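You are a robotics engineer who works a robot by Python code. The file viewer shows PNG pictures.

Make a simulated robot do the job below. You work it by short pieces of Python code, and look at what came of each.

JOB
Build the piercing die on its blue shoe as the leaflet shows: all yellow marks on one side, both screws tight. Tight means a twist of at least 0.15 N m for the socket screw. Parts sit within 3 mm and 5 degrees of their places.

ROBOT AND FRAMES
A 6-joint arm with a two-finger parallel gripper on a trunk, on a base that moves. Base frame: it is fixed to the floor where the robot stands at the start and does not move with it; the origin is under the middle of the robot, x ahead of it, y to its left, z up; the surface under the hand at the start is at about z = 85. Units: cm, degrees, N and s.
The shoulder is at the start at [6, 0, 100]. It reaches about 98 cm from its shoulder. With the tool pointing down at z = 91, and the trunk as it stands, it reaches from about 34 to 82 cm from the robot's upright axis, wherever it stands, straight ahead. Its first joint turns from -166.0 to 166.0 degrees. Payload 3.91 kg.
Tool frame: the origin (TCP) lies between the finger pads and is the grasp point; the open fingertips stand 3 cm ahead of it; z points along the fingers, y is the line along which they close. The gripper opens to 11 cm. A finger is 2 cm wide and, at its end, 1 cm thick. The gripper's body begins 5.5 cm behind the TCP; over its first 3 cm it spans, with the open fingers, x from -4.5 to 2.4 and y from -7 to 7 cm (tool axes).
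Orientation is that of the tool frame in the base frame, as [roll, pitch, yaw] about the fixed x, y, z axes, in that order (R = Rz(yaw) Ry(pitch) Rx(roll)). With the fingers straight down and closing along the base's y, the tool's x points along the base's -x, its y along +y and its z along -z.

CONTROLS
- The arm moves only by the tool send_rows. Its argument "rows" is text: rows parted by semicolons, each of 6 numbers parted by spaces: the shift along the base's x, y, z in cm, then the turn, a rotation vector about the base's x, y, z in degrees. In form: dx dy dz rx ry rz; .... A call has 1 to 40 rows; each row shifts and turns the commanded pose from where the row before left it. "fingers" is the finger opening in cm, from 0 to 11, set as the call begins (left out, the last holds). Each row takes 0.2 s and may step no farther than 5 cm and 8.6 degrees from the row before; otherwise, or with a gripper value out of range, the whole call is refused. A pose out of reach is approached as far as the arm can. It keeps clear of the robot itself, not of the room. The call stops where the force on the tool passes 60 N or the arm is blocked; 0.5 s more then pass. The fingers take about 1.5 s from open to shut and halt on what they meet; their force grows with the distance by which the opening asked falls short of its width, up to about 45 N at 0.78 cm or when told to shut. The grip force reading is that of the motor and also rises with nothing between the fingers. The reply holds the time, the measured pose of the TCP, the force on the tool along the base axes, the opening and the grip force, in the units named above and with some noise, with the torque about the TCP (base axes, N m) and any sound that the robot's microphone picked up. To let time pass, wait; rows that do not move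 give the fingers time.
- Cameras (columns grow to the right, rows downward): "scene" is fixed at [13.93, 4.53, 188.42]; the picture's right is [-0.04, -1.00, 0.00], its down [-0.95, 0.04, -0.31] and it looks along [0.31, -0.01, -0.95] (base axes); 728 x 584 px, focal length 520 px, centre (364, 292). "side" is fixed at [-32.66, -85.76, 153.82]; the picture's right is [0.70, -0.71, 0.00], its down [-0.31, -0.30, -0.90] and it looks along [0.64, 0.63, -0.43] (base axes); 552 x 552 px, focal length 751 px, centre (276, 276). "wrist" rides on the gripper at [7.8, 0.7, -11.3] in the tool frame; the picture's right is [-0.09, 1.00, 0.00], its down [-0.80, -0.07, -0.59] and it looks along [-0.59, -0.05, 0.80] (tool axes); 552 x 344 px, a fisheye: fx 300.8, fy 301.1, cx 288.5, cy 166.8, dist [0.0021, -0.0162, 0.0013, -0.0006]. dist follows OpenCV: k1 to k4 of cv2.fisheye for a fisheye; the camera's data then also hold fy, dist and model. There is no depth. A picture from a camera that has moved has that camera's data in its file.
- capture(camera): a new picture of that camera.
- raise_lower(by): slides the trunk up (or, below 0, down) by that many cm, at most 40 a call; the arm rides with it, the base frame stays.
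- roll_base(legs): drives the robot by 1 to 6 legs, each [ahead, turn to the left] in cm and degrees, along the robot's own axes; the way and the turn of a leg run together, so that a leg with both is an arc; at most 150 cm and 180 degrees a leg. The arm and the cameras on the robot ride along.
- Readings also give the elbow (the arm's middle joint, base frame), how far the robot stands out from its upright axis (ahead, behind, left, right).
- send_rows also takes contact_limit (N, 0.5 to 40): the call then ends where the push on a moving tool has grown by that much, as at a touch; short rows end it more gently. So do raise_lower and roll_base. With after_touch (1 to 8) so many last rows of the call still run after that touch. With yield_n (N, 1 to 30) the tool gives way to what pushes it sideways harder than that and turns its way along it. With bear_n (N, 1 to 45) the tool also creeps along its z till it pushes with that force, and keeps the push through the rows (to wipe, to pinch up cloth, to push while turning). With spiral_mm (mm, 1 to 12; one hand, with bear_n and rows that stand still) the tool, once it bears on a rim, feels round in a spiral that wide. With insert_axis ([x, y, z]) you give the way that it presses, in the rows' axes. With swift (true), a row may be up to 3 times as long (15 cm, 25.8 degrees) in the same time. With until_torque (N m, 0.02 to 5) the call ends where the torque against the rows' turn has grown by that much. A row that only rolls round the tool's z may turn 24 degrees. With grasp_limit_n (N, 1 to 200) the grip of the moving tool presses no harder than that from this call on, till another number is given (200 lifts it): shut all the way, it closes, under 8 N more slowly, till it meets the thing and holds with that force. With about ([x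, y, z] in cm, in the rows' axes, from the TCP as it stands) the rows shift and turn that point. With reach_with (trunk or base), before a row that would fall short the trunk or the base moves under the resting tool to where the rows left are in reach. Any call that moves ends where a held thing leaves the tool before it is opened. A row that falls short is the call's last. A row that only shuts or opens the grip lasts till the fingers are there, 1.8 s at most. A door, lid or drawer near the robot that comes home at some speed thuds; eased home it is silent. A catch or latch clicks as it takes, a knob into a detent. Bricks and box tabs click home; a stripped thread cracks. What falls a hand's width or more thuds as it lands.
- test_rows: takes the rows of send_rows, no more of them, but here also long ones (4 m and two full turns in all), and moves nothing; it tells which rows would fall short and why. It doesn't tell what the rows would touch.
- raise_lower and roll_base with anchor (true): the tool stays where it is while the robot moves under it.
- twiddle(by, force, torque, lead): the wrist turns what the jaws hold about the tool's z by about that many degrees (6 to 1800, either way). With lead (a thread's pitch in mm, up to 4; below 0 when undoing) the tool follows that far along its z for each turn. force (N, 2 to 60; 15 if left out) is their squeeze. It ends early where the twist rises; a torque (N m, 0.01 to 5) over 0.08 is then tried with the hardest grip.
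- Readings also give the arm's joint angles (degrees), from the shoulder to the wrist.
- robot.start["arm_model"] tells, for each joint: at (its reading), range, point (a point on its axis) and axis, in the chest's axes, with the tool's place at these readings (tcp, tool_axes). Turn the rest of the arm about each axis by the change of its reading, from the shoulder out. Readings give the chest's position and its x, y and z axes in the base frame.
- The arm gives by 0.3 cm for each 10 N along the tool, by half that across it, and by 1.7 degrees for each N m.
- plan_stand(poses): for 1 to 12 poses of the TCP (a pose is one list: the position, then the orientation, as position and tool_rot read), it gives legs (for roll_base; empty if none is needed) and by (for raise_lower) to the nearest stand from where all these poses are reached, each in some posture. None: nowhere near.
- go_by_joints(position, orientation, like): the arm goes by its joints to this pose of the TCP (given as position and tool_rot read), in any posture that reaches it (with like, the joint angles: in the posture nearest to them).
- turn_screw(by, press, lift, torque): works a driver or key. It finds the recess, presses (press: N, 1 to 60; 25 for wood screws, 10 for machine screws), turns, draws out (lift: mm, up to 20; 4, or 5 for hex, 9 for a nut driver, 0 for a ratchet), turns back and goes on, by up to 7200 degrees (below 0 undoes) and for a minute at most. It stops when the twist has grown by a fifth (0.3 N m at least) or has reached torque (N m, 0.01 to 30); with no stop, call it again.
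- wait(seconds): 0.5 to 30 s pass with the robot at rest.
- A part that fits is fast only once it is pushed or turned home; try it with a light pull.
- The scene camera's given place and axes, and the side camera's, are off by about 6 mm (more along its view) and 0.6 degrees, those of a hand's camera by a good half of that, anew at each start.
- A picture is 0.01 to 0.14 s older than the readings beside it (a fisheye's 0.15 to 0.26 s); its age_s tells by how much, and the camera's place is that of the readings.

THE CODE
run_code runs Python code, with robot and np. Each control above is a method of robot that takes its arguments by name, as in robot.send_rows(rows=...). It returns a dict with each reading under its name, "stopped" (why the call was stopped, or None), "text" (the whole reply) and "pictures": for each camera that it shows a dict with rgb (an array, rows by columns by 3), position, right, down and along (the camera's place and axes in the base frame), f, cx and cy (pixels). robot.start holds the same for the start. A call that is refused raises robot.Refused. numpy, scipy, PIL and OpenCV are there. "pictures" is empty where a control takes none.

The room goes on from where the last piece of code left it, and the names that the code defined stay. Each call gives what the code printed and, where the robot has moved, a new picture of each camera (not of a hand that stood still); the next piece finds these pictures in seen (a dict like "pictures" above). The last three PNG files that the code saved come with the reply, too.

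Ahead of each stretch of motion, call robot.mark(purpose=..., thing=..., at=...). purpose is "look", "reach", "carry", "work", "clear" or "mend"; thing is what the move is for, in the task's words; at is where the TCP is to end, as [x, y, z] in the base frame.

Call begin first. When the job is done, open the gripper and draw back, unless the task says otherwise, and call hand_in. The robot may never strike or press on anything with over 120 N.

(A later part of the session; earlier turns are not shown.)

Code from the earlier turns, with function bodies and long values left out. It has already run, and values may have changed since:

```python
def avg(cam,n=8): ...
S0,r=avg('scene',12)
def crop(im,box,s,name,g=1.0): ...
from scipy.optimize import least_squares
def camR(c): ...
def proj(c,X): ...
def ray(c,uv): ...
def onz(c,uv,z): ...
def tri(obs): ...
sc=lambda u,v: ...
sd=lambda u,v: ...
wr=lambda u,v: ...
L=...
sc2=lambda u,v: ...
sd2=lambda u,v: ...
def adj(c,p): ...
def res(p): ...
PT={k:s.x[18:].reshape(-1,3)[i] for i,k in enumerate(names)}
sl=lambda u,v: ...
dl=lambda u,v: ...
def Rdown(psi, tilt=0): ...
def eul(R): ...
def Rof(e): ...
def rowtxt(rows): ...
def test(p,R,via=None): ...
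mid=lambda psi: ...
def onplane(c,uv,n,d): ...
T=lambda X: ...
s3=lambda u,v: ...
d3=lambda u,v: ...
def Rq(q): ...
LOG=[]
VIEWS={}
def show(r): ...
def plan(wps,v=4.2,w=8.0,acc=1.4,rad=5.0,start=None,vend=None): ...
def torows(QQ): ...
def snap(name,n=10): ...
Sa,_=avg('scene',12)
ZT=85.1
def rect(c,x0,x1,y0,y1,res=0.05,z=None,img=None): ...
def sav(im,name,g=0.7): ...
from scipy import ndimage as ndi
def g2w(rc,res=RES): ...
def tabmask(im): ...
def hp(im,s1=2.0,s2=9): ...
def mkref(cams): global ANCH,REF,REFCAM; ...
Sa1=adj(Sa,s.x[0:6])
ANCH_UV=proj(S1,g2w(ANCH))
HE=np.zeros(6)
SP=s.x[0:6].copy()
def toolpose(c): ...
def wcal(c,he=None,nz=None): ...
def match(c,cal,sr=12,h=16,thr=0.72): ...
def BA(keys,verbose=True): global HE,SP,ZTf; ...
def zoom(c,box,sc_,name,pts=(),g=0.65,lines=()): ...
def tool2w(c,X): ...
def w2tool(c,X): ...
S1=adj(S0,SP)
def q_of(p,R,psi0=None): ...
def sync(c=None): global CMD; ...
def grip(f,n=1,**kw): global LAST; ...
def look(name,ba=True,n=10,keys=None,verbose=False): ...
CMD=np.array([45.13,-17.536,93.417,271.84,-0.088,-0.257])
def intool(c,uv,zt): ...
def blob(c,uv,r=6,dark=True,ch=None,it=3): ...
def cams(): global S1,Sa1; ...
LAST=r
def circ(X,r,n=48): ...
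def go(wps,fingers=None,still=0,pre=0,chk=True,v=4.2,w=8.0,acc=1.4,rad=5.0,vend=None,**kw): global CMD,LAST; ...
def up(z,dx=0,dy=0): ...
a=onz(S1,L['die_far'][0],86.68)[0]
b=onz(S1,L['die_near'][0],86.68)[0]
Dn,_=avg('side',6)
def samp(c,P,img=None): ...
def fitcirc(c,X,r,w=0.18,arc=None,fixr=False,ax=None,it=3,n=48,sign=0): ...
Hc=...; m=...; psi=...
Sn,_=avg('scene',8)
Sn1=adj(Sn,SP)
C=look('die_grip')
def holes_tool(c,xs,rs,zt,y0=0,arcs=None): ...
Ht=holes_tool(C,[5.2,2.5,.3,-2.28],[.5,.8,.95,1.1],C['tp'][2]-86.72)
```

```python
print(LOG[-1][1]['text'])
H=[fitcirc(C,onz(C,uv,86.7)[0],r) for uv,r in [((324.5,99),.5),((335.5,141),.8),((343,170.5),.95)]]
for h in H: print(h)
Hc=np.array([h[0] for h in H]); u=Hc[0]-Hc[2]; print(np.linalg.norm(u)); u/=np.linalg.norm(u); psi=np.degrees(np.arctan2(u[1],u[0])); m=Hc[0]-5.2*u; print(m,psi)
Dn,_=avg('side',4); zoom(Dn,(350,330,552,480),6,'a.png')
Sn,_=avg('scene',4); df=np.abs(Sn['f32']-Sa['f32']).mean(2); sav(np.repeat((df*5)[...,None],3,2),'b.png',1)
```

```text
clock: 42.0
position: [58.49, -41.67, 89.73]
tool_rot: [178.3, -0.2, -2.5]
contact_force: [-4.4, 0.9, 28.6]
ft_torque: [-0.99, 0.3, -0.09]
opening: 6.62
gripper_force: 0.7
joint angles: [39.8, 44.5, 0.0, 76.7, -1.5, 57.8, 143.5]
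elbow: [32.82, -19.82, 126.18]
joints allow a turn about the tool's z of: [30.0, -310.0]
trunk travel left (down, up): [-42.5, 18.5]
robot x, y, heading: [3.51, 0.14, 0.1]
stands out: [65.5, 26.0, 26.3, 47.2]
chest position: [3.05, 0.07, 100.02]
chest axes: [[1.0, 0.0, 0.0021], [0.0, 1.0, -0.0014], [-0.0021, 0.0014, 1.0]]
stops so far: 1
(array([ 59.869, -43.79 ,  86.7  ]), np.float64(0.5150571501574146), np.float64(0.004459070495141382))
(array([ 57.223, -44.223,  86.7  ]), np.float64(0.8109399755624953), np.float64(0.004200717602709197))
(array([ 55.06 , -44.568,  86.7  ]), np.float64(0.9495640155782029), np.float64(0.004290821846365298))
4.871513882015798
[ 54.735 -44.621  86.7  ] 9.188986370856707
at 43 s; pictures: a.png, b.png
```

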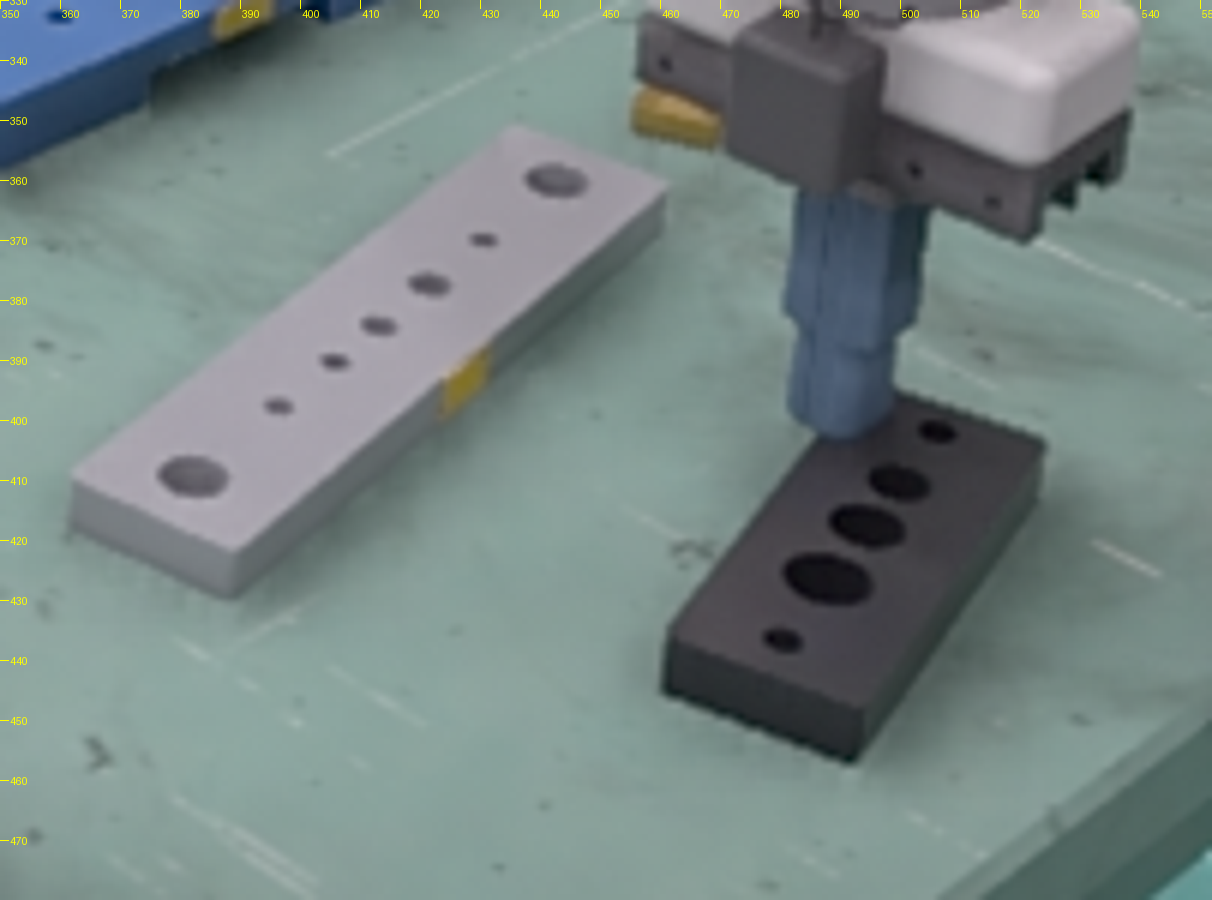

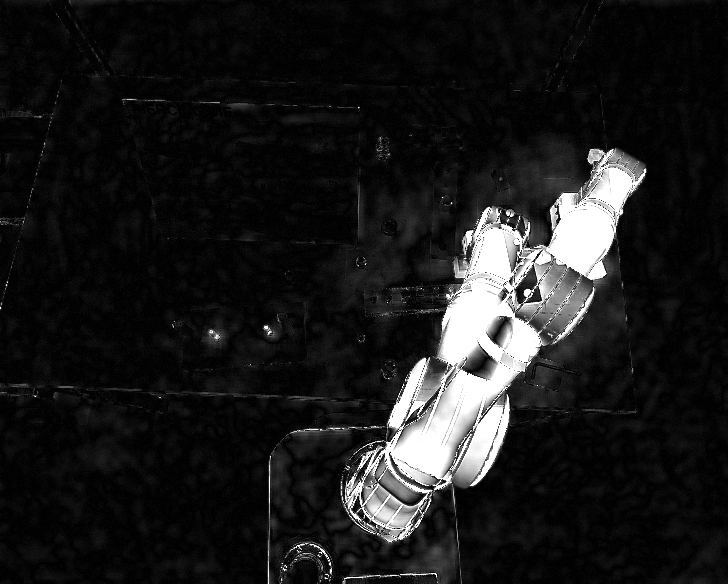

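```python
robot.mark(purpose='mend',thing='black die block',at=[54.74,-44.62,91.5])
go([up(91.2)],acc=1.4)
go([[57.5,-42.6,92.6,1],[54.74,-44.62,91.8,9.2]],fingers=7.5,v=1.2,acc=.8,vend=.5,rad=2,still=1)
C=look('die_pre2')
def holes_w(c,m,psi,xs,rs,z,w=.25):
    u=np.array([np.cos(np.radians(psi)),np.sin(np.radians(psi)),0]); Hc=[]
    for x,r in zip(xs,rs):
        X,rr,e=fitcirc(c,np.r_[m[:2],z]+x*u,r,w=w); Hc.append(X); print('hole',x,X,round(rr,3),round(e,4))
    Hc=np.array(Hc); A=np.c_[np.ones(len(xs)),xs]; k=np.linalg.lstsq(A,Hc,rcond=None)[0]
    ps=np.degrees(np.arctan2(k[1,1],k[1,0])); ps=psi+(ps-psi+180)%360-180
    print('mid',k[0],'psi',ps,'scale',np.linalg.norm(k[1])); return k[0],ps
DIE=([5.2,2.5,.3,-2.28,-5.2],[.5,.8,.95,1.1,.5])
m,psi=holes_w(C,[54.74,-44.62],9.2,*DIE,86.7)
```

```text
t 44.3 p [58.7, -41.6, 91.3] rot [180.0, 0.0, -2.7] F [-0.3, -0.3, 0.9] T [-0.01, -0.04, 0.01] open 0.0 gf 34.2 stop None
t 46.1 p [54.85, -44.59, 91.66] rot [180.0, -0.1, 9.3] F [0.4, 0.4, 0.3] T [0.01, -0.01, 0.02] open 7.49 gf 0.0 stop None
scene [ 0.238 -0.614  0.095 -0.021 -0.068 -0.129] zt 84.9058736272699 +- 0.19276221648220873 
HE [-0.161  0.107 -0.04   0.064  0.012  0.104] +- [0.026 0.025 0.192 0.035 0.048 0.04 ]
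die_pre2 n 4 nz [ 0.205  0.086  0.001  0.021 -0.049 -0.163] pose [ 55.038 -44.567  91.768   9.136  -0.149   0.012] cmd [ 54.74 -44.62  91.8    9.2    0.     0.  ]
hole 5.2 [ 59.939 -43.911  86.7  ] 0.514 0.003
hole 2.5 [ 57.256 -44.36   86.7  ] 0.813 0.0051
hole 0.3 [ 55.081 -44.728  86.7  ] 0.969 0.004
hole -2.28 [ 52.515 -45.161  86.7  ] 1.106 0.0056
hole -5.2 [ 49.637 -45.641  86.7  ] 0.477 0.0073
mid [ 54.782 -44.778  86.7  ] psi 9.542437482989556 scale 1.0047213722399828
at 46 s; pictures: scene, wrist, side
```

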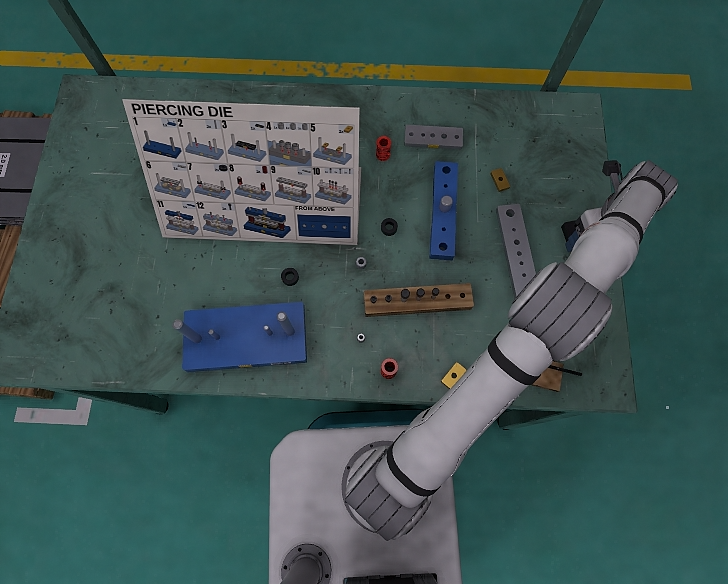

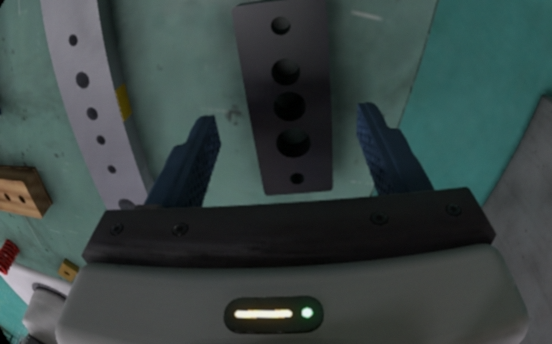

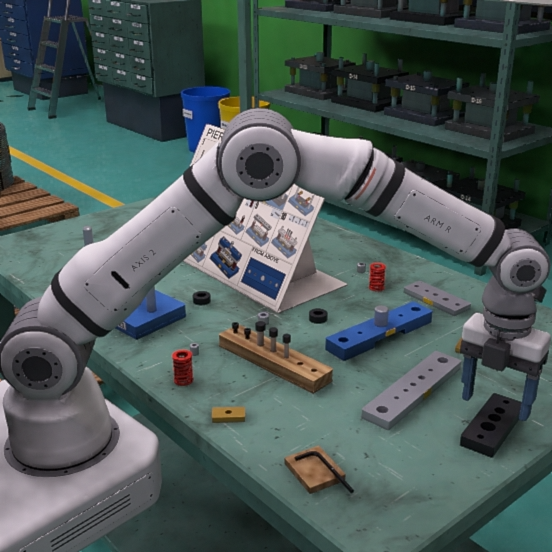

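```python
def remap_all():
    global ZT,ANCH_UV
    cams(); ZT=ZTf; mkref([S1,Sa1]); ANCH_UV=proj(S1,g2w(ANCH))
    for k in VIEWS: VIEWS[k]['m']=match(VIEWS[k],wcal(VIEWS[k]),sr=7,h=14,thr=.7)
remap_all(); BA(list(VIEWS))
C=wcal(VIEWS['die_pre2']); print(q_of(C['tp'],C['tR']))
m,psi=holes_w(C,[54.74,-44.62],9.2,*DIE,86.7)
```

```text
w0 65 med 0.26 [-0.005  0.049 -0.079  0.074 -0.036 -0.002]
wb 64 med 0.25 [-0.026  0.01  -0.07   0.073  0.02  -0.062]
dw2_pre 44 med 0.24 [-0.045  0.015  0.019 -0.034  0.063 -0.049]
dw2_grip 28 med 0.18 [-0.022  0.008 -0.033  0.006  0.049  0.068]
dw2_hole 13 med 0.34 [-0.047  0.017  0.111  0.013 -0.017  0.036]
dw2_hole2 13 med 0.24 [-0.015  0.026 -0.002  0.012 -0.007  0.037]
dw2_mouth 12 med 0.27 [ 0.096  0.073  0.113  0.035 -0.049 -0.029]
dw2_in 9 med 0.18 [ 0.021 -0.09  -0.005 -0.043 -0.023 -0.004]
dw1_pre 41 med 0.37 [-0.119 -0.075  0.098 -0.014  0.324  0.194]
dw1_grip 28 med 0.25 [-0.007 -0.031 -0.149  0.025  0.02  -0.023]
dw1_hole 9 med 0.32 [ 0.096 -0.079  0.137 -0.07  -0.089 -0.007]
dw1_in 9 med 0.20 [-0.049  0.055 -0.043  0.008  0.046  0.035]
die_pre 16 med 0.14 [-0.033 -0.058  0.005 -0.022  0.009  0.037]
die_grip 12 med 0.38 [-0.055 -0.031 -0.068 -0.075 -0.003  0.019]
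die_pre2 8 med 0.49 [ 0.209  0.12  -0.032 -0.004 -0.06  -0.256]
scene [ 0.103 -0.695  0.047  0.019 -0.148 -0.121] zt 84.8952783576989 +- 0.19258077179009206 
HE [-0.14   0.098 -0.049  0.076 -0.028  0.093] +- [0.023 0.023 0.192 0.031 0.04  0.038]
[ 55.043 -44.532  91.735   9.043  -0.155  -0.014]
hole 5.2 [ 59.956 -43.874  86.7  ] 0.514 0.003
hole 2.5 [ 57.275 -44.318  86.7  ] 0.812 0.005
hole 0.3 [ 55.102 -44.683  86.7  ] 0.968 0.0041
hole -2.28 [ 52.537 -45.112  86.7  ] 1.105 0.0055
hole -5.2 [ 49.659 -45.587  86.7  ] 0.476 0.0073
mid [ 54.803 -44.732  86.7  ] psi 9.458991273095194 scale 1.0039042354676169
at 46 s; pictures: none, as the robot has not moved
```

```python
for k in ['dw2_pre','dw2_hole','dw2_mouth','dw1_pre','dw1_hole','die_pre','die_pre2']: VIEWS[k]['loose']=3.0
def BA(keys,verbose=True):
    global HE,SP,ZTf
    keys=list(keys); lo=np.array([VIEWS[k].get('loose',1.) for k in keys])[:,None]
    def vres(k,A,he,nz):
        c=VIEWS[k]; M=c['m']
        if len(M)==0: return np.zeros(0)
        cal=wcal(c,he,nz); X=A[M[:,0].astype(int)]
        d=np.linalg.norm(X-cal['position'],axis=1); sig=np.hypot(0.025*300/d,0.18)
        return ((proj(cal,X)-M[:,1:3])/sig[:,None]).ravel()
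    def res(p,split=False):
        zt=p[6]; he=p[7:13]; A=onz(adj(S0,p[:6]),ANCH_UV,zt)
        o=[vres(k,A,he,p[13+6*j:19+6*j]) for j,k in enumerate(keys)]
        if split: return o
        o=[np.sign(x)*np.sqrt(4*np.log1p(x*x/4)) for x in o]
        o+=[p[:3]/.45,p[3:6]/.4,[(zt-85.0)/.4],he[:3]/.25,he[3:]/.25,(p[13:].reshape(-1,6)/[.05,.05,.05,.06,.06,.06]/lo).ravel()]
        return np.concatenate(o)
    p0=np.r_[SP,ZTf,HE,np.concatenate([VIEWS[k].get('nz',np.zeros(6)) for k in keys])]
    n=len(res(p0)); Sp=np.zeros((n,len(p0)),bool); Sp[:,:13]=True; i=0
    for j,k in enumerate(keys): m_=2*len(VIEWS[k]['m']); Sp[i:i+m_,13+6*j:19+6*j]=True; i+=m_
    Sp[i+13:,13:]=np.eye(6*len(keys),dtype=bool)
    from scipy.optimize._numdiff import approx_derivative, group_columns
    gr=group_columns(Sp); p=p0
    for it in range(5):
        J=approx_derivative(res,p,method='2-point',abs_step=1e-5,sparsity=(Sp,gr)).toarray(); dp=np.linalg.solve(J.T@J,-J.T@res(p)); p=p+dp
        if abs(dp).max()<2e-3: break
    SP=p[:6]; ZTf=p[6]; HE=p[7:13]; sdv=np.sqrt(np.diag(np.linalg.inv(J.T@J)))
    for j,(k,e) in enumerate(zip(keys,res(p,True))):
        VIEWS[k]['nz']=p[13+6*j:19+6*j]
        if verbose: print(k,len(e)//2,'med %.2f'%np.median(abs(e)) if len(e) else '',VIEWS[k]['nz'])
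    print('scene',SP,'zt %.3f'%ZTf,'HE',HE); cams()
def look(name,ba=True,n=10,verbose=False,loose=1.):
    p=snap(name,n); p['loose']=loose; p['rd']=LAST.get('position'); p['m']=match(p,wcal(p),sr=7,h=14,thr=.7)
    if ba: BA(list(VIEWS),verbose)
    c=wcal(p); print(name,'n',len(p['m']),'nz',p.get('nz'),'\n pose',q_of(c['tp'],c['tR']),'cmd',CMD); return c
BA(list(VIEWS)); remap_all(); BA(list(VIEWS),False)
C=wcal(VIEWS['die_pre2']); m,psi=holes_w(C,[54.74,-44.62],9.2,*DIE,86.7)
robot.mark(purpose='reach',thing='black die block',at=[m[0],m[1],88.35])
r=go([[m[0]-.03,m[1]-.02,88.35,psi]],v=.5,acc=.5,contact_limit=8)
C=look('die_low',ba=False,n=5); m2,psi2=holes_w(C,m,psi,DIE[0][:4],DIE[1][:4],86.7)
```

```text
w0 65 med 0.37 [ 0.004  0.051 -0.038  0.04  -0.043 -0.014]
wb 64 med 0.32 [-0.022  0.004 -0.025  0.049  0.012 -0.071]
dw2_pre 44 med 0.40 [-0.027  0.046  0.072 -0.085  0.035 -0.055]
dw2_grip 28 med 0.28 [0.003 0.025 0.016 0.014 0.032 0.074]
dw2_hole 13 med 0.28 [-0.073  0.009  0.206 -0.011 -0.07   0.028]
dw2_hole2 13 med 0.39 [-0.008  0.027  0.044  0.012 -0.027  0.036]
dw2_mouth 12 med 0.29 [ 0.126  0.077  0.199  0.031  0.014 -0.065]
dw2_in 9 med 0.20 [ 0.033 -0.097  0.047 -0.041 -0.031  0.   ]
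dw1_pre 41 med 0.42 [-0.04  -0.061  0.165 -0.077  0.471  0.185]
dw1_grip 28 med 0.36 [ 0.033 -0.041 -0.114  0.029  0.04  -0.016]
dw1_hole 9 med 0.21 [ 0.112 -0.082  0.238 -0.103 -0.048 -0.012]
dw1_in 9 med 0.25 [-0.038  0.035 -0.013 -0.011  0.027  0.025]
die_pre 16 med 0.21 [-0.009 -0.043  0.06   0.007 -0.021  0.025]
die_grip 12 med 0.55 [-0.037 -0.008 -0.022 -0.05  -0.018  0.002]
die_pre2 8 med 0.26 [ 0.177  0.186 -0.005  0.01  -0.042 -0.444]
scene [ 0.199 -0.758  0.059  0.041 -0.114 -0.08 ] zt 84.927 HE [-0.128  0.071 -0.014  0.045 -0.046  0.045]
scene [ 0.196 -0.735  0.057  0.03  -0.114 -0.085] zt 84.925 HE [-0.132  0.075 -0.015  0.05  -0.036  0.05 ]
hole 5.2 [ 59.929 -43.816  86.7  ] 0.513 0.0029
hole 2.5 [ 57.248 -44.254  86.7  ] 0.812 0.005
hole 0.3 [ 55.074 -44.613  86.7  ] 0.968 0.004
hole -2.28 [ 52.508 -45.036  86.7  ] 1.105 0.0053
hole -5.2 [ 49.628 -45.504  86.7  ] 0.476 0.0073
mid [ 54.774 -44.661  86.7  ] psi 9.314825032588743 scale 1.003902358195632
t 48.1 p [54.84, -44.65, 88.21] rot [-179.9, -0.1, 9.3] F [-0.1, -0.4, -0.2] T [0.02, 0.01, 0.04] open 7.49 gf 0.0 stop None
die_low n 5 nz None 
 pose [ 54.963 -44.577  88.342   9.176  -0.073   0.148] cmd [ 54.744 -44.681  88.35    9.315   0.      0.   ]
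hole 5.2 [ 59.959 -43.798  86.7  ] 0.513 0.0028
hole 2.5 [ 57.275 -44.229  86.7  ] 0.817 0.0043
hole 0.3 [ 55.103 -44.58   86.7  ] 0.969 0.0053
hole -2.28 [ 52.532 -44.996  86.7  ] 1.107 0.004
mid [ 54.798 -44.63   86.7  ] psi 9.166953231152462 scale 1.005344684524594
at 48 s; pictures: scene, wrist, side
```

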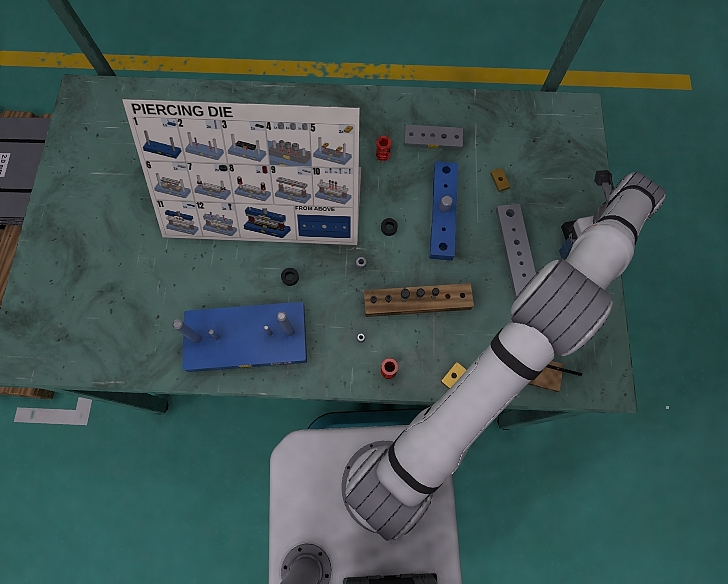

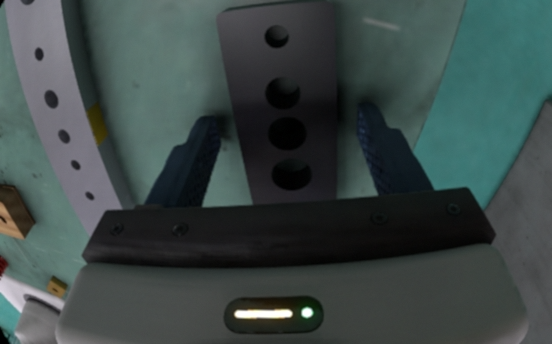

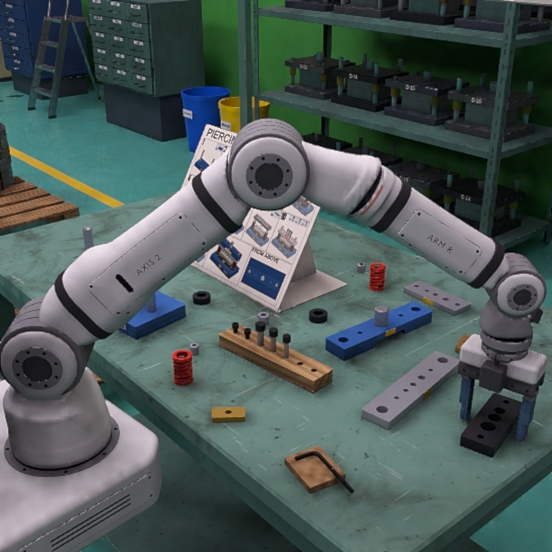

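```python
r=grip(0,grasp_limit_n=200)
assert 4.5<r['opening']<5.2
C=look('die_grip2',ba=False); ZH=C['tp'][2]-86.7
Ht=holes_tool(C,DIE[0][:4],DIE[1][:4],ZH); print(ZH)
SH=np.array([38.76,26.6]); SPSI=92.2
robot.mark(purpose='carry',thing='black die block',at=[38.76,26.6,91.05])
go([up(100),[42,8,110,70],[38.76,26.6,109,SPSI],[38.76,26.6,96.7,SPSI]],rad=[6,9,4],v=3.6,acc=1.0,vend=0.4,still=3)
C=look('die_over'); Ht=holes_tool(C,DIE[0][:4],DIE[1][:4],ZH)
zoom(C,(180,0,400,220),5,'a.png',[proj(C,np.r_[PT[k][:2],92.1])[0] for k in('holeR','holeL')],g=0.5)
Dn,_=avg('side',6); zoom(Dn,(70,215,180,325),10,'b.png')
```

```text
t 49.3 p [54.87, -44.62, 88.3] rot [180.0, 0.0, 9.3] F [-1.4, -1.7, 1.4] T [0.16, -0.37, -0.01] open 5.01 gf 44.4 stop None
die_grip2 n 3 nz None 
 pose [ 54.974 -44.571  88.392   9.198  -0.066   0.092] cmd [ 54.744 -44.681  88.35    9.315   0.      0.   ]
hole 5.2 [ 4.969 -0.023  1.692] 0.522 0.0022
hole 2.5 [ 2.216 -0.028  1.692] 0.83 0.0063
hole 0.3 [-0.019 -0.033  1.692] 0.983 0.0064
hole -2.28 [-2.662 -0.036  1.692] 1.125 0.0049
1.6921072337759142
t 56.6 p [38.97, 26.48, 96.67] rot [179.9, 0.0, 91.9] F [-0.5, -0.4, -8.9] T [0.02, -0.01, 0.0] open 5.01 gf 44.6 stop None
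scene [ 0.209 -0.677  0.042  0.005 -0.118 -0.083] zt 84.947 HE [-0.148  0.061 -0.013  0.034 -0.034  0.032]
die_over n 8 nz [-0.026 -0.037  0.028 -0.019 -0.001 -0.024] 
 pose [38.923 26.591 96.592 91.978  0.057 -0.079] cmd [38.76 26.6  96.7  92.2   0.    0.  ]
hole 5.2 [5.275 0.053 1.692] 0.474 0.0041
hole 2.5 [ 2.219 -0.041  1.692] 0.839 0.0079
hole 0.3 [-0.017 -0.059  1.692] 0.99 0.0093
hole -2.28 [-2.665 -0.043  1.692] 1.127 0.0107
at 57 s; pictures: scene, wrist, side, a.png, b.png
```

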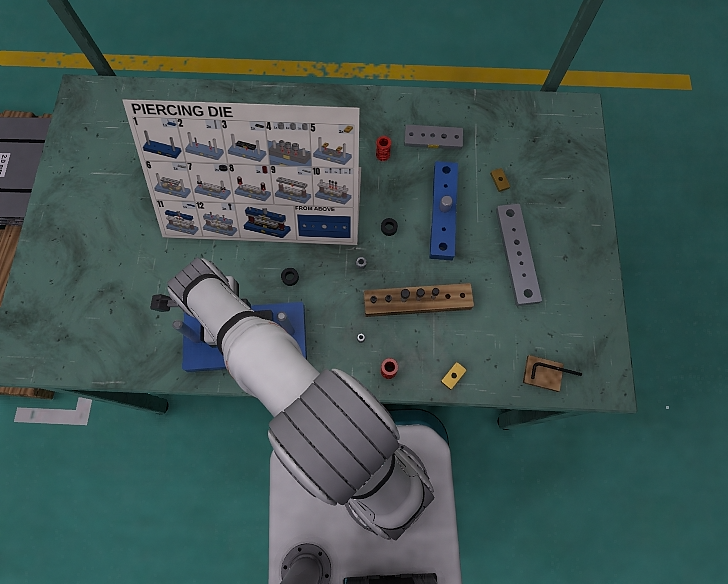

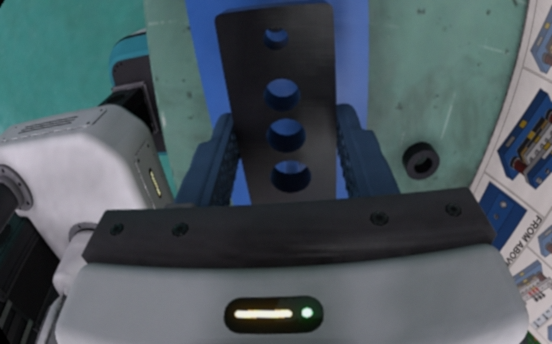

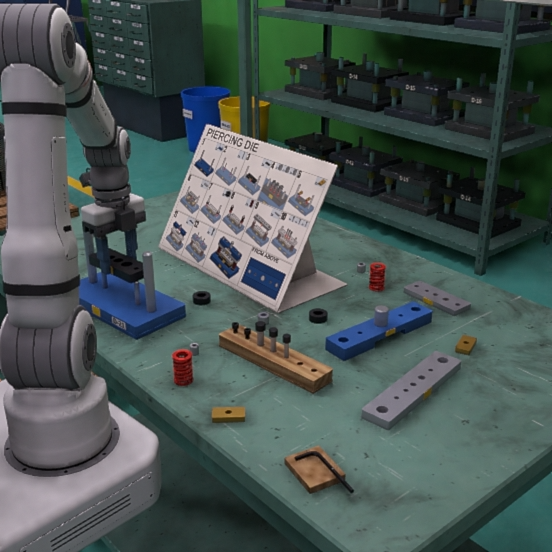

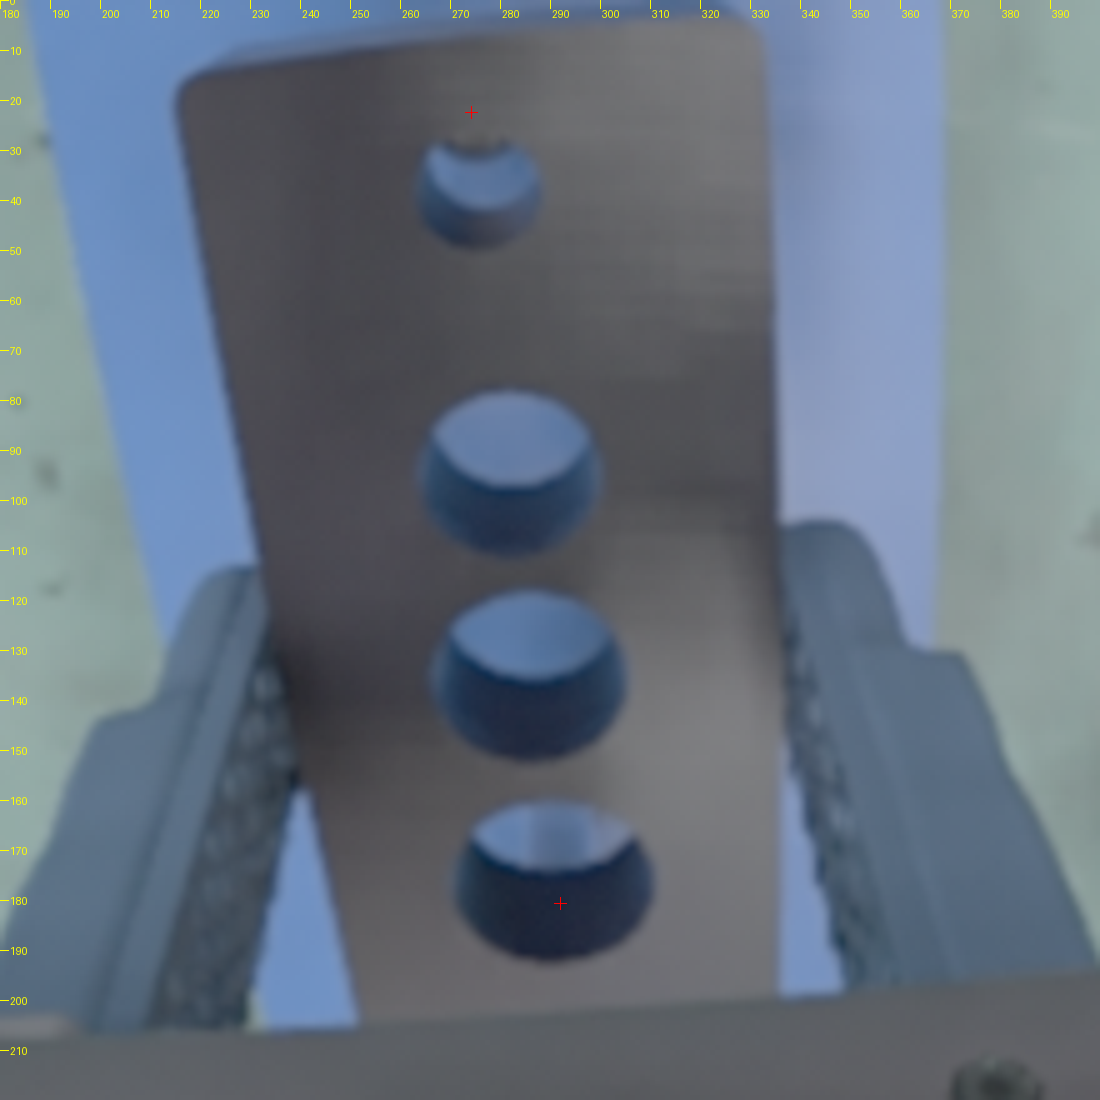

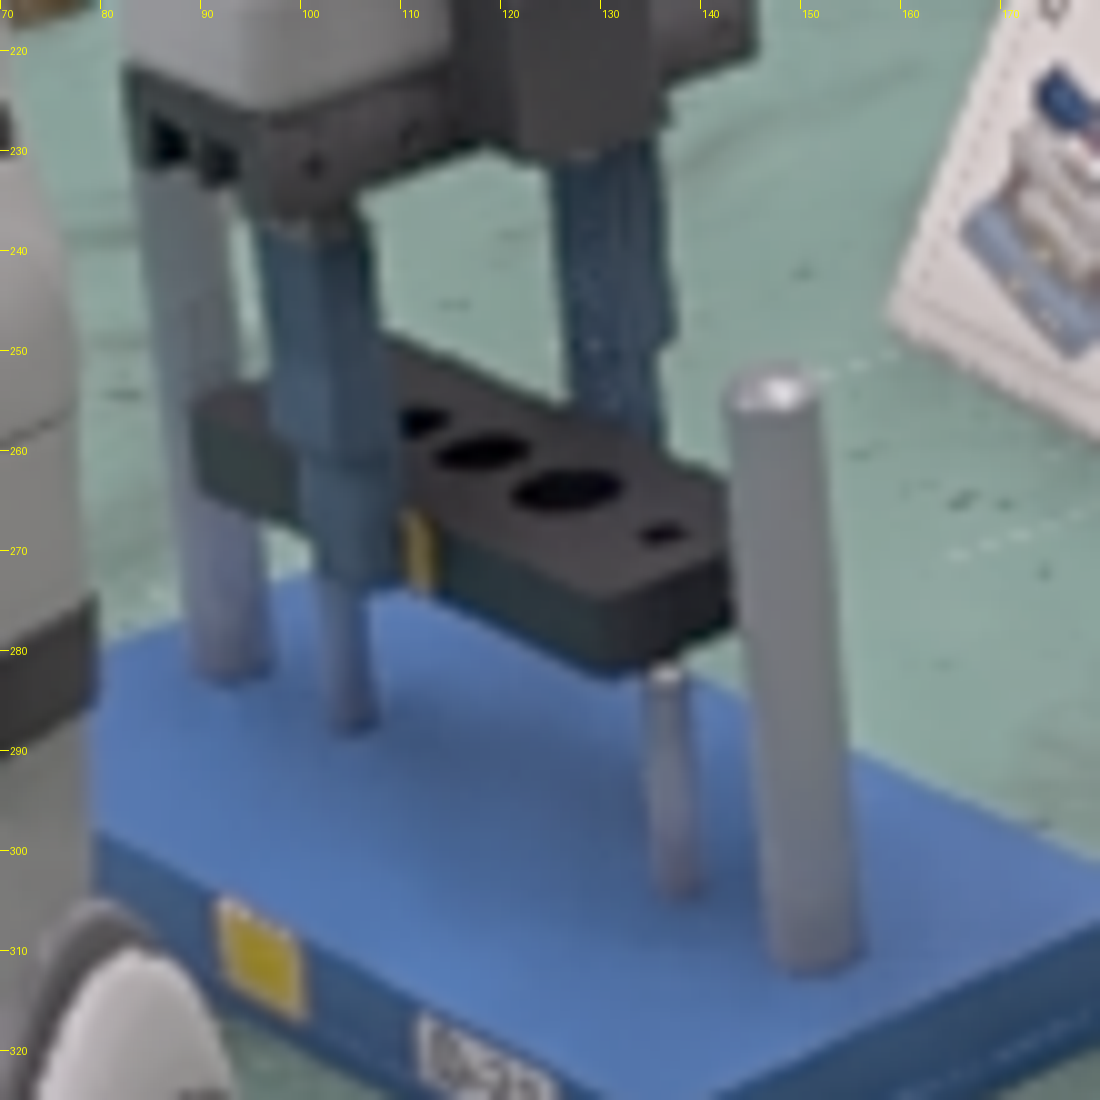

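```python
def inhand(c,xs,rs,zt,x0=0,y0=0,arcs=None,fitz=True):
    # pose of a flat part in the tool from its holes: centre, yaw (deg, to add to psi), height of its top
    xs=np.array(xs,float)
    for it in range(3):
        Ht=[]
        for i,(x,r) in enumerate(zip(xs,rs)):
            X,rr,e=fitcirc(c,tool2w(c,[x0+x,y0,zt])[0],r,w=.25 if it==0 else .14,ax=c['tR'].T[:2],arc=None if arcs is None else arcs[i]); Ht.append(np.r_[w2tool(c,X)[0],rr,e])
        Ht=np.array(Ht); k=np.linalg.lstsq(np.c_[np.ones(len(xs)),xs],Ht[:,:2],rcond=None)[0]; sc_=np.linalg.norm(k[1]) if fitz else 1
        o=w2tool(c,c['position'])[0]; zt=o[2]+(zt-o[2])/sc_; x0,y0=o[:2]+(k[0]-o[:2])/sc_
    yaw=-np.degrees(np.arctan2(k[1,1],k[1,0])); print(Ht); print('centre %.3f %.3f top z %.3f yaw %.2f'%(x0,y0,zt,yaw)); return np.array([x0,y0,zt]),yaw
cen,yaw=inhand(wcal(VIEWS['die_grip2']),DIE[0][:4],DIE[1][:4],1.5,-.17)
B=tool2w(C,cen+[0,0,1.8])[0]; tgt=(PT['holeR']+PT['holeL'])/2; d=tgt-B; print(B,tgt,d)
q=q_of(C['tp'],C['tR']); want=np.r_[q[:2]+d[:2],0,92.17-yaw]; err=np.r_[(np.array(LAST['position'])+q[:3])/2,q[3]]-CMD[:4]; print(want,err)
c_=want-0.65*err
r=go([[c_[0],c_[1],95.9,c_[3]],[c_[0],c_[1],90.3,c_[3]]],v=.45,acc=.4,rad=.2,contact_limit=5)
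```

```text
[[ 5.006 -0.017  1.442  0.512  0.002]
 [ 2.307 -0.02   1.442  0.814  0.006]
 [ 0.115 -0.025  1.442  0.964  0.006]
 [-2.476 -0.027  1.442  1.103  0.005]]
centre -0.192 -0.024 top z 1.442 yaw -0.08
[38.91  26.396 93.35 ] [38.763 26.607 87.687] [-0.148  0.212 -5.663]
[38.776 26.803  0.    92.25 ] [ 0.187 -0.064 -0.069 -0.222]
t 60.3 p [38.79, 26.74, 90.98] rot [180.0, 0.1, 92.3] F [-1.2, 0.1, -8.0] T [0.01, 0.0, 0.0] open 5.01 gf 44.4 stop stopped in row 16: the force on the tool changed by as much as was asked; the commanded pose now lies on the row's line, as far along as the tool got
at 60 s; pictures: scene, wrist, side
```

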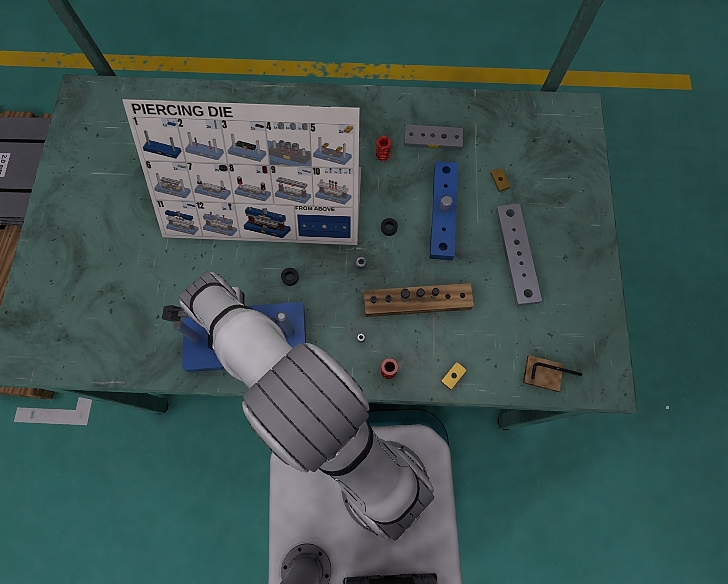

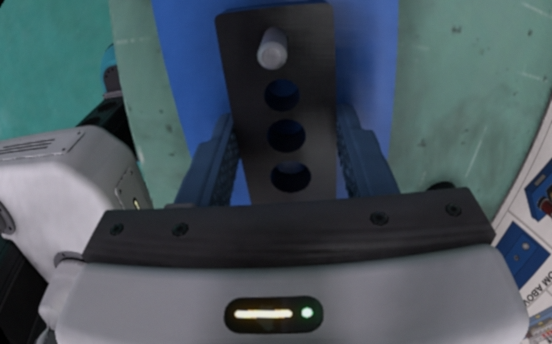

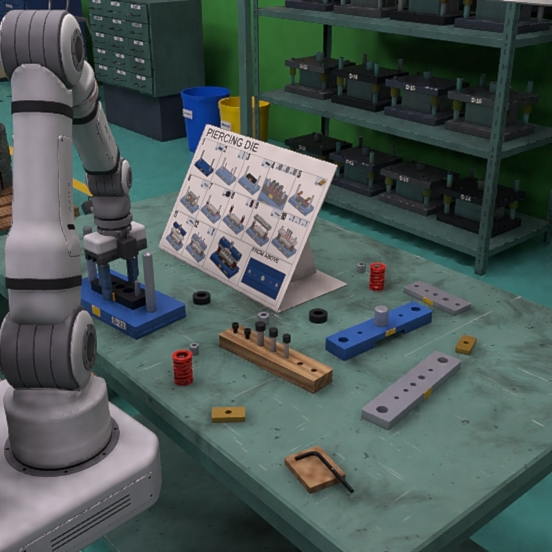

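```python
C=look('die_in',ba=False)
cams(); bs=onz(S1,L['btnS'][0],86.63)[0]; print(bs)
robot.mark(purpose='clear',thing='black die block',at=[38.8,26.7,104])
grip(6.4)
C=look('die_rel',ba=True); m,psi=holes_w(C,SH,92.2,DIE[0][1:4],DIE[1][1:4],89.49)
robot.mark(purpose='reach',thing='small die button',at=[bs[0],bs[1],88.9])
go([up(107),[bs[0]+1,bs[1]+1,106,92],[bs[0],bs[1],92.5,92]],rad=[3.5,5],vend=.5,still=2)
C=look('bS_pre'); zoom(C,(230,40,340,170),8,'a.png',[proj(C,bs)[0]],g=0.6)
print(fitcirc(C,bs,.35),fitcirc(C,bs,.75,arc=(180,360)))
```

```text
die_in n 8 nz None 
 pose [38.689 26.799 91.083 92.346  0.015  0.113] cmd [38.654 26.845 90.98  92.395  0.     0.   ]
[37.626  3.448 86.63 ]
t 61.4 p [38.8, 26.76, 90.96] rot [180.0, 0.1, 92.3] F [0.2, 0.7, 0.4] T [0.0, 0.01, -0.01] open 6.35 gf 0.0 stop None
scene [ 0.174 -0.673  0.063 -0.007 -0.122 -0.054] zt 84.942 HE [-0.131  0.079 -0.015  0.041 -0.038  0.003]
die_rel n 7 nz [ 0.075  0.031  0.014  0.003 -0.012  0.005] 
 pose [38.776 26.843 91.075 92.351 -0.005  0.09 ] cmd [38.654 26.845 90.98  92.395  0.     0.   ]
hole 2.5 [38.649 29.099 89.49 ] 0.823 0.0044
hole 0.3 [38.742 26.882 89.49 ] 0.966 0.0035
hole -2.28 [38.847 24.268 89.49 ] 1.113 0.0078
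mid [38.753 26.574 89.49 ] psi 92.33598436792386 scale 1.0115225941515742
t 65.5 p [37.63, 3.62, 92.6] rot [-179.8, 0.1, 91.8] F [-0.3, 1.0, 0.4] T [0.01, 0.05, 0.01] open 6.35 gf 0.1 stop None
scene [ 0.157 -0.618  0.069 -0.029 -0.127 -0.071] zt 84.945 HE [-0.139  0.095 -0.008  0.046 -0.038  0.02 ]
bS_pre n 24 nz [ 0.085 -0.061 -0.088 -0.006 -0.012 -0.02 ] 
 pose [37.732  3.602 92.456 91.864  0.172  0.105] cmd [37.626  3.448 92.5   92.     0.     0.   ]
(array([37.558,  3.396, 86.63 ]), np.float64(0.40704469769132706), np.float64(0.0037443310710924722)) (array([37.518,  3.448, 86.63 ]), np.float64(0.7519615147994161), np.float64(0.010644869730875346))
at 66 s; pictures: scene, wrist, side, a.png
```

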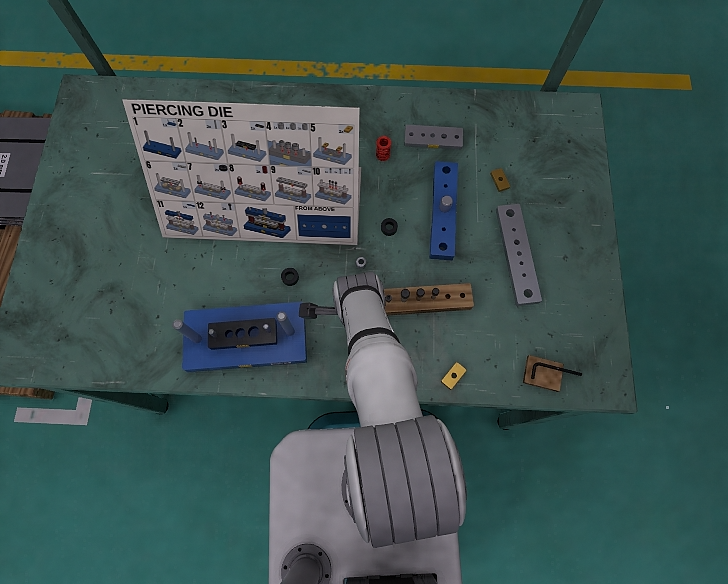

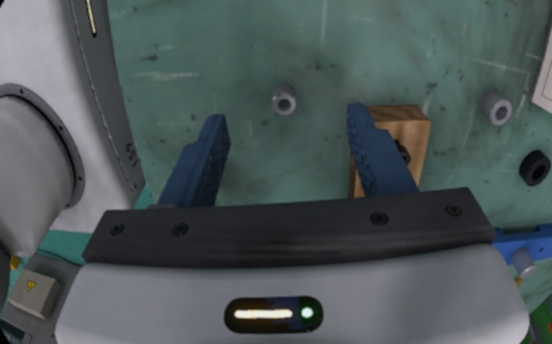

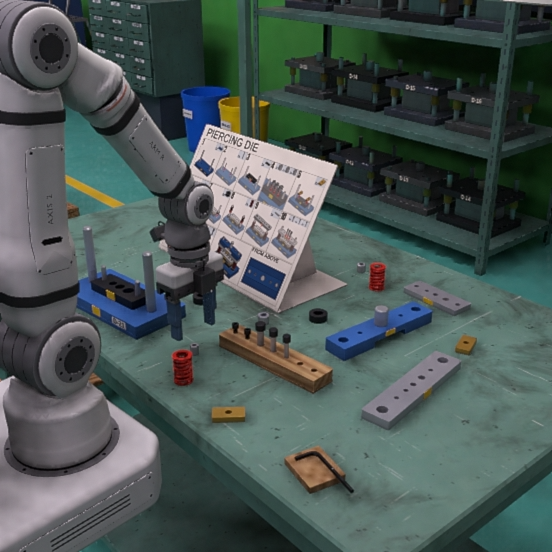

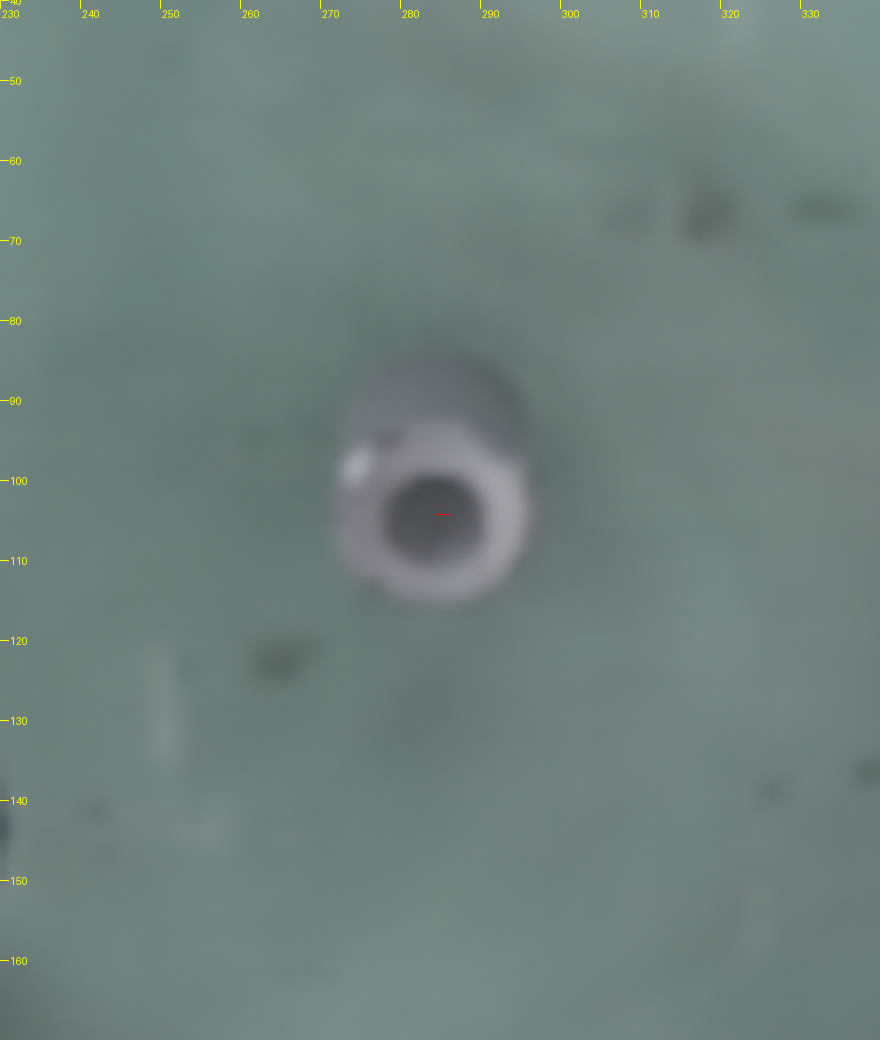

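```python
def pick(X,psi,z,op,thing,force=30,tilt=0,check=None,v=.9,cl=None):
    robot.mark(purpose='reach',thing=thing,at=[X[0],X[1],z])
    kw={} if cl is None else dict(contact_limit=cl)
    r=go([[X[0],X[1],z,psi,tilt]],v=v,acc=.8,vend=.5,fingers=op,**kw)
    assert not r['stopped'] and np.linalg.norm(r['contact_force'])<4 and abs(r['position'][2]-z)<.35,'contact on the way down'
    if check is not None:
        c=wcal(snap('_tmp',4)); VIEWS.pop('_tmp'); assert check(c),'part not where expected'
    return grip(0,grasp_limit_n=force)
def chk_circ(X,r):
    def f(c):
        Y,rr,e=fitcirc(c,X,r); print('check',Y,rr,e); return np.linalg.norm(Y-X)<.25 and abs(rr-r)<.08 and e<.02
    return f
X=np.array([37.56,3.42,86.7])
r=pick(X,92,88.9,3.2,'small die button',25,check=chk_circ(X,.4),cl=8,v=.5)
assert 1.2<r['opening']<1.7
C=look('bS_grip',ba=False); zt=LAST['position'][2]-86.72
Xb,rr,e=fitcirc(C,tool2w(C,[0,0,zt])[0],.4,ax=C['tR'].T[:2]); cb=w2tool(C,Xb)[0]; print(cb,rr,e)
U=np.array([np.cos(np.radians(92.25)),np.sin(np.radians(92.25))]); SH=np.array([38.76,26.6]); t=SH+2.5*U
robot.mark(purpose='carry',thing='small die button',at=[t[0],t[1],92.6])
go([up(105.5),[t[0],t[1]-cb[0],106.5,92.2],[t[0],t[1]-cb[0],94.4,92.2]],rad=[4.5,4],vend=0.4,still=3)
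C=look('bS_over'); zoom(C,(230,40,340,170),8,'a.png',lines=[proj(C,circ(np.r_[t,89.55],.8)),proj(C,tool2w(C,circ(cb,.75))),proj(C,tool2w(C,circ(cb+[0,0,1.8],.75)))],g=0.5)
```

```text
t 67.5 p [37.79, 3.45, 89.03] rot [-179.8, 0.1, 91.8] F [0.1, 0.1, 0.4] T [0.0, 0.0, -0.03] open 3.16 gf 0.1 stop None
check [37.598  3.188 86.7  ] 0.4066036300758673 0.005447157904145822
t 68.9 p [37.79, 3.48, 88.96] rot [-179.8, 0.1, 91.8] F [-0.2, 0.2, 1.0] T [-0.02, -0.02, 0.0] open 1.46 gf 22.2 stop None
bS_grip n 18 nz None 
 pose [37.642  3.57  88.959 91.796  0.133  0.074] cmd [37.56  3.42 88.9  92.    0.    0.  ]
[-0.109  0.013  2.24 ] 0.4342269640091054 0.011255890163888466
t 73.4 p [38.83, 29.11, 94.51] rot [-180.0, 0.1, 92.3] F [0.0, 0.5, 0.7] T [0.02, 0.01, 0.0] open 1.45 gf 21.9 stop None
scene [ 0.149 -0.581  0.069 -0.044 -0.129 -0.082] zt 84.948 HE [-0.144  0.101 -0.005  0.047 -0.039  0.025]
bS_over n 12 nz [-0.002  0.008 -0.012 -0.011 -0.008 -0.01 ] 
 pose [38.888 29.3   94.479 92.366  0.01   0.071] cmd [38.662 29.207 94.4   92.2    0.     0.   ]
at 73 s; pictures: scene, wrist, side, a.png
```

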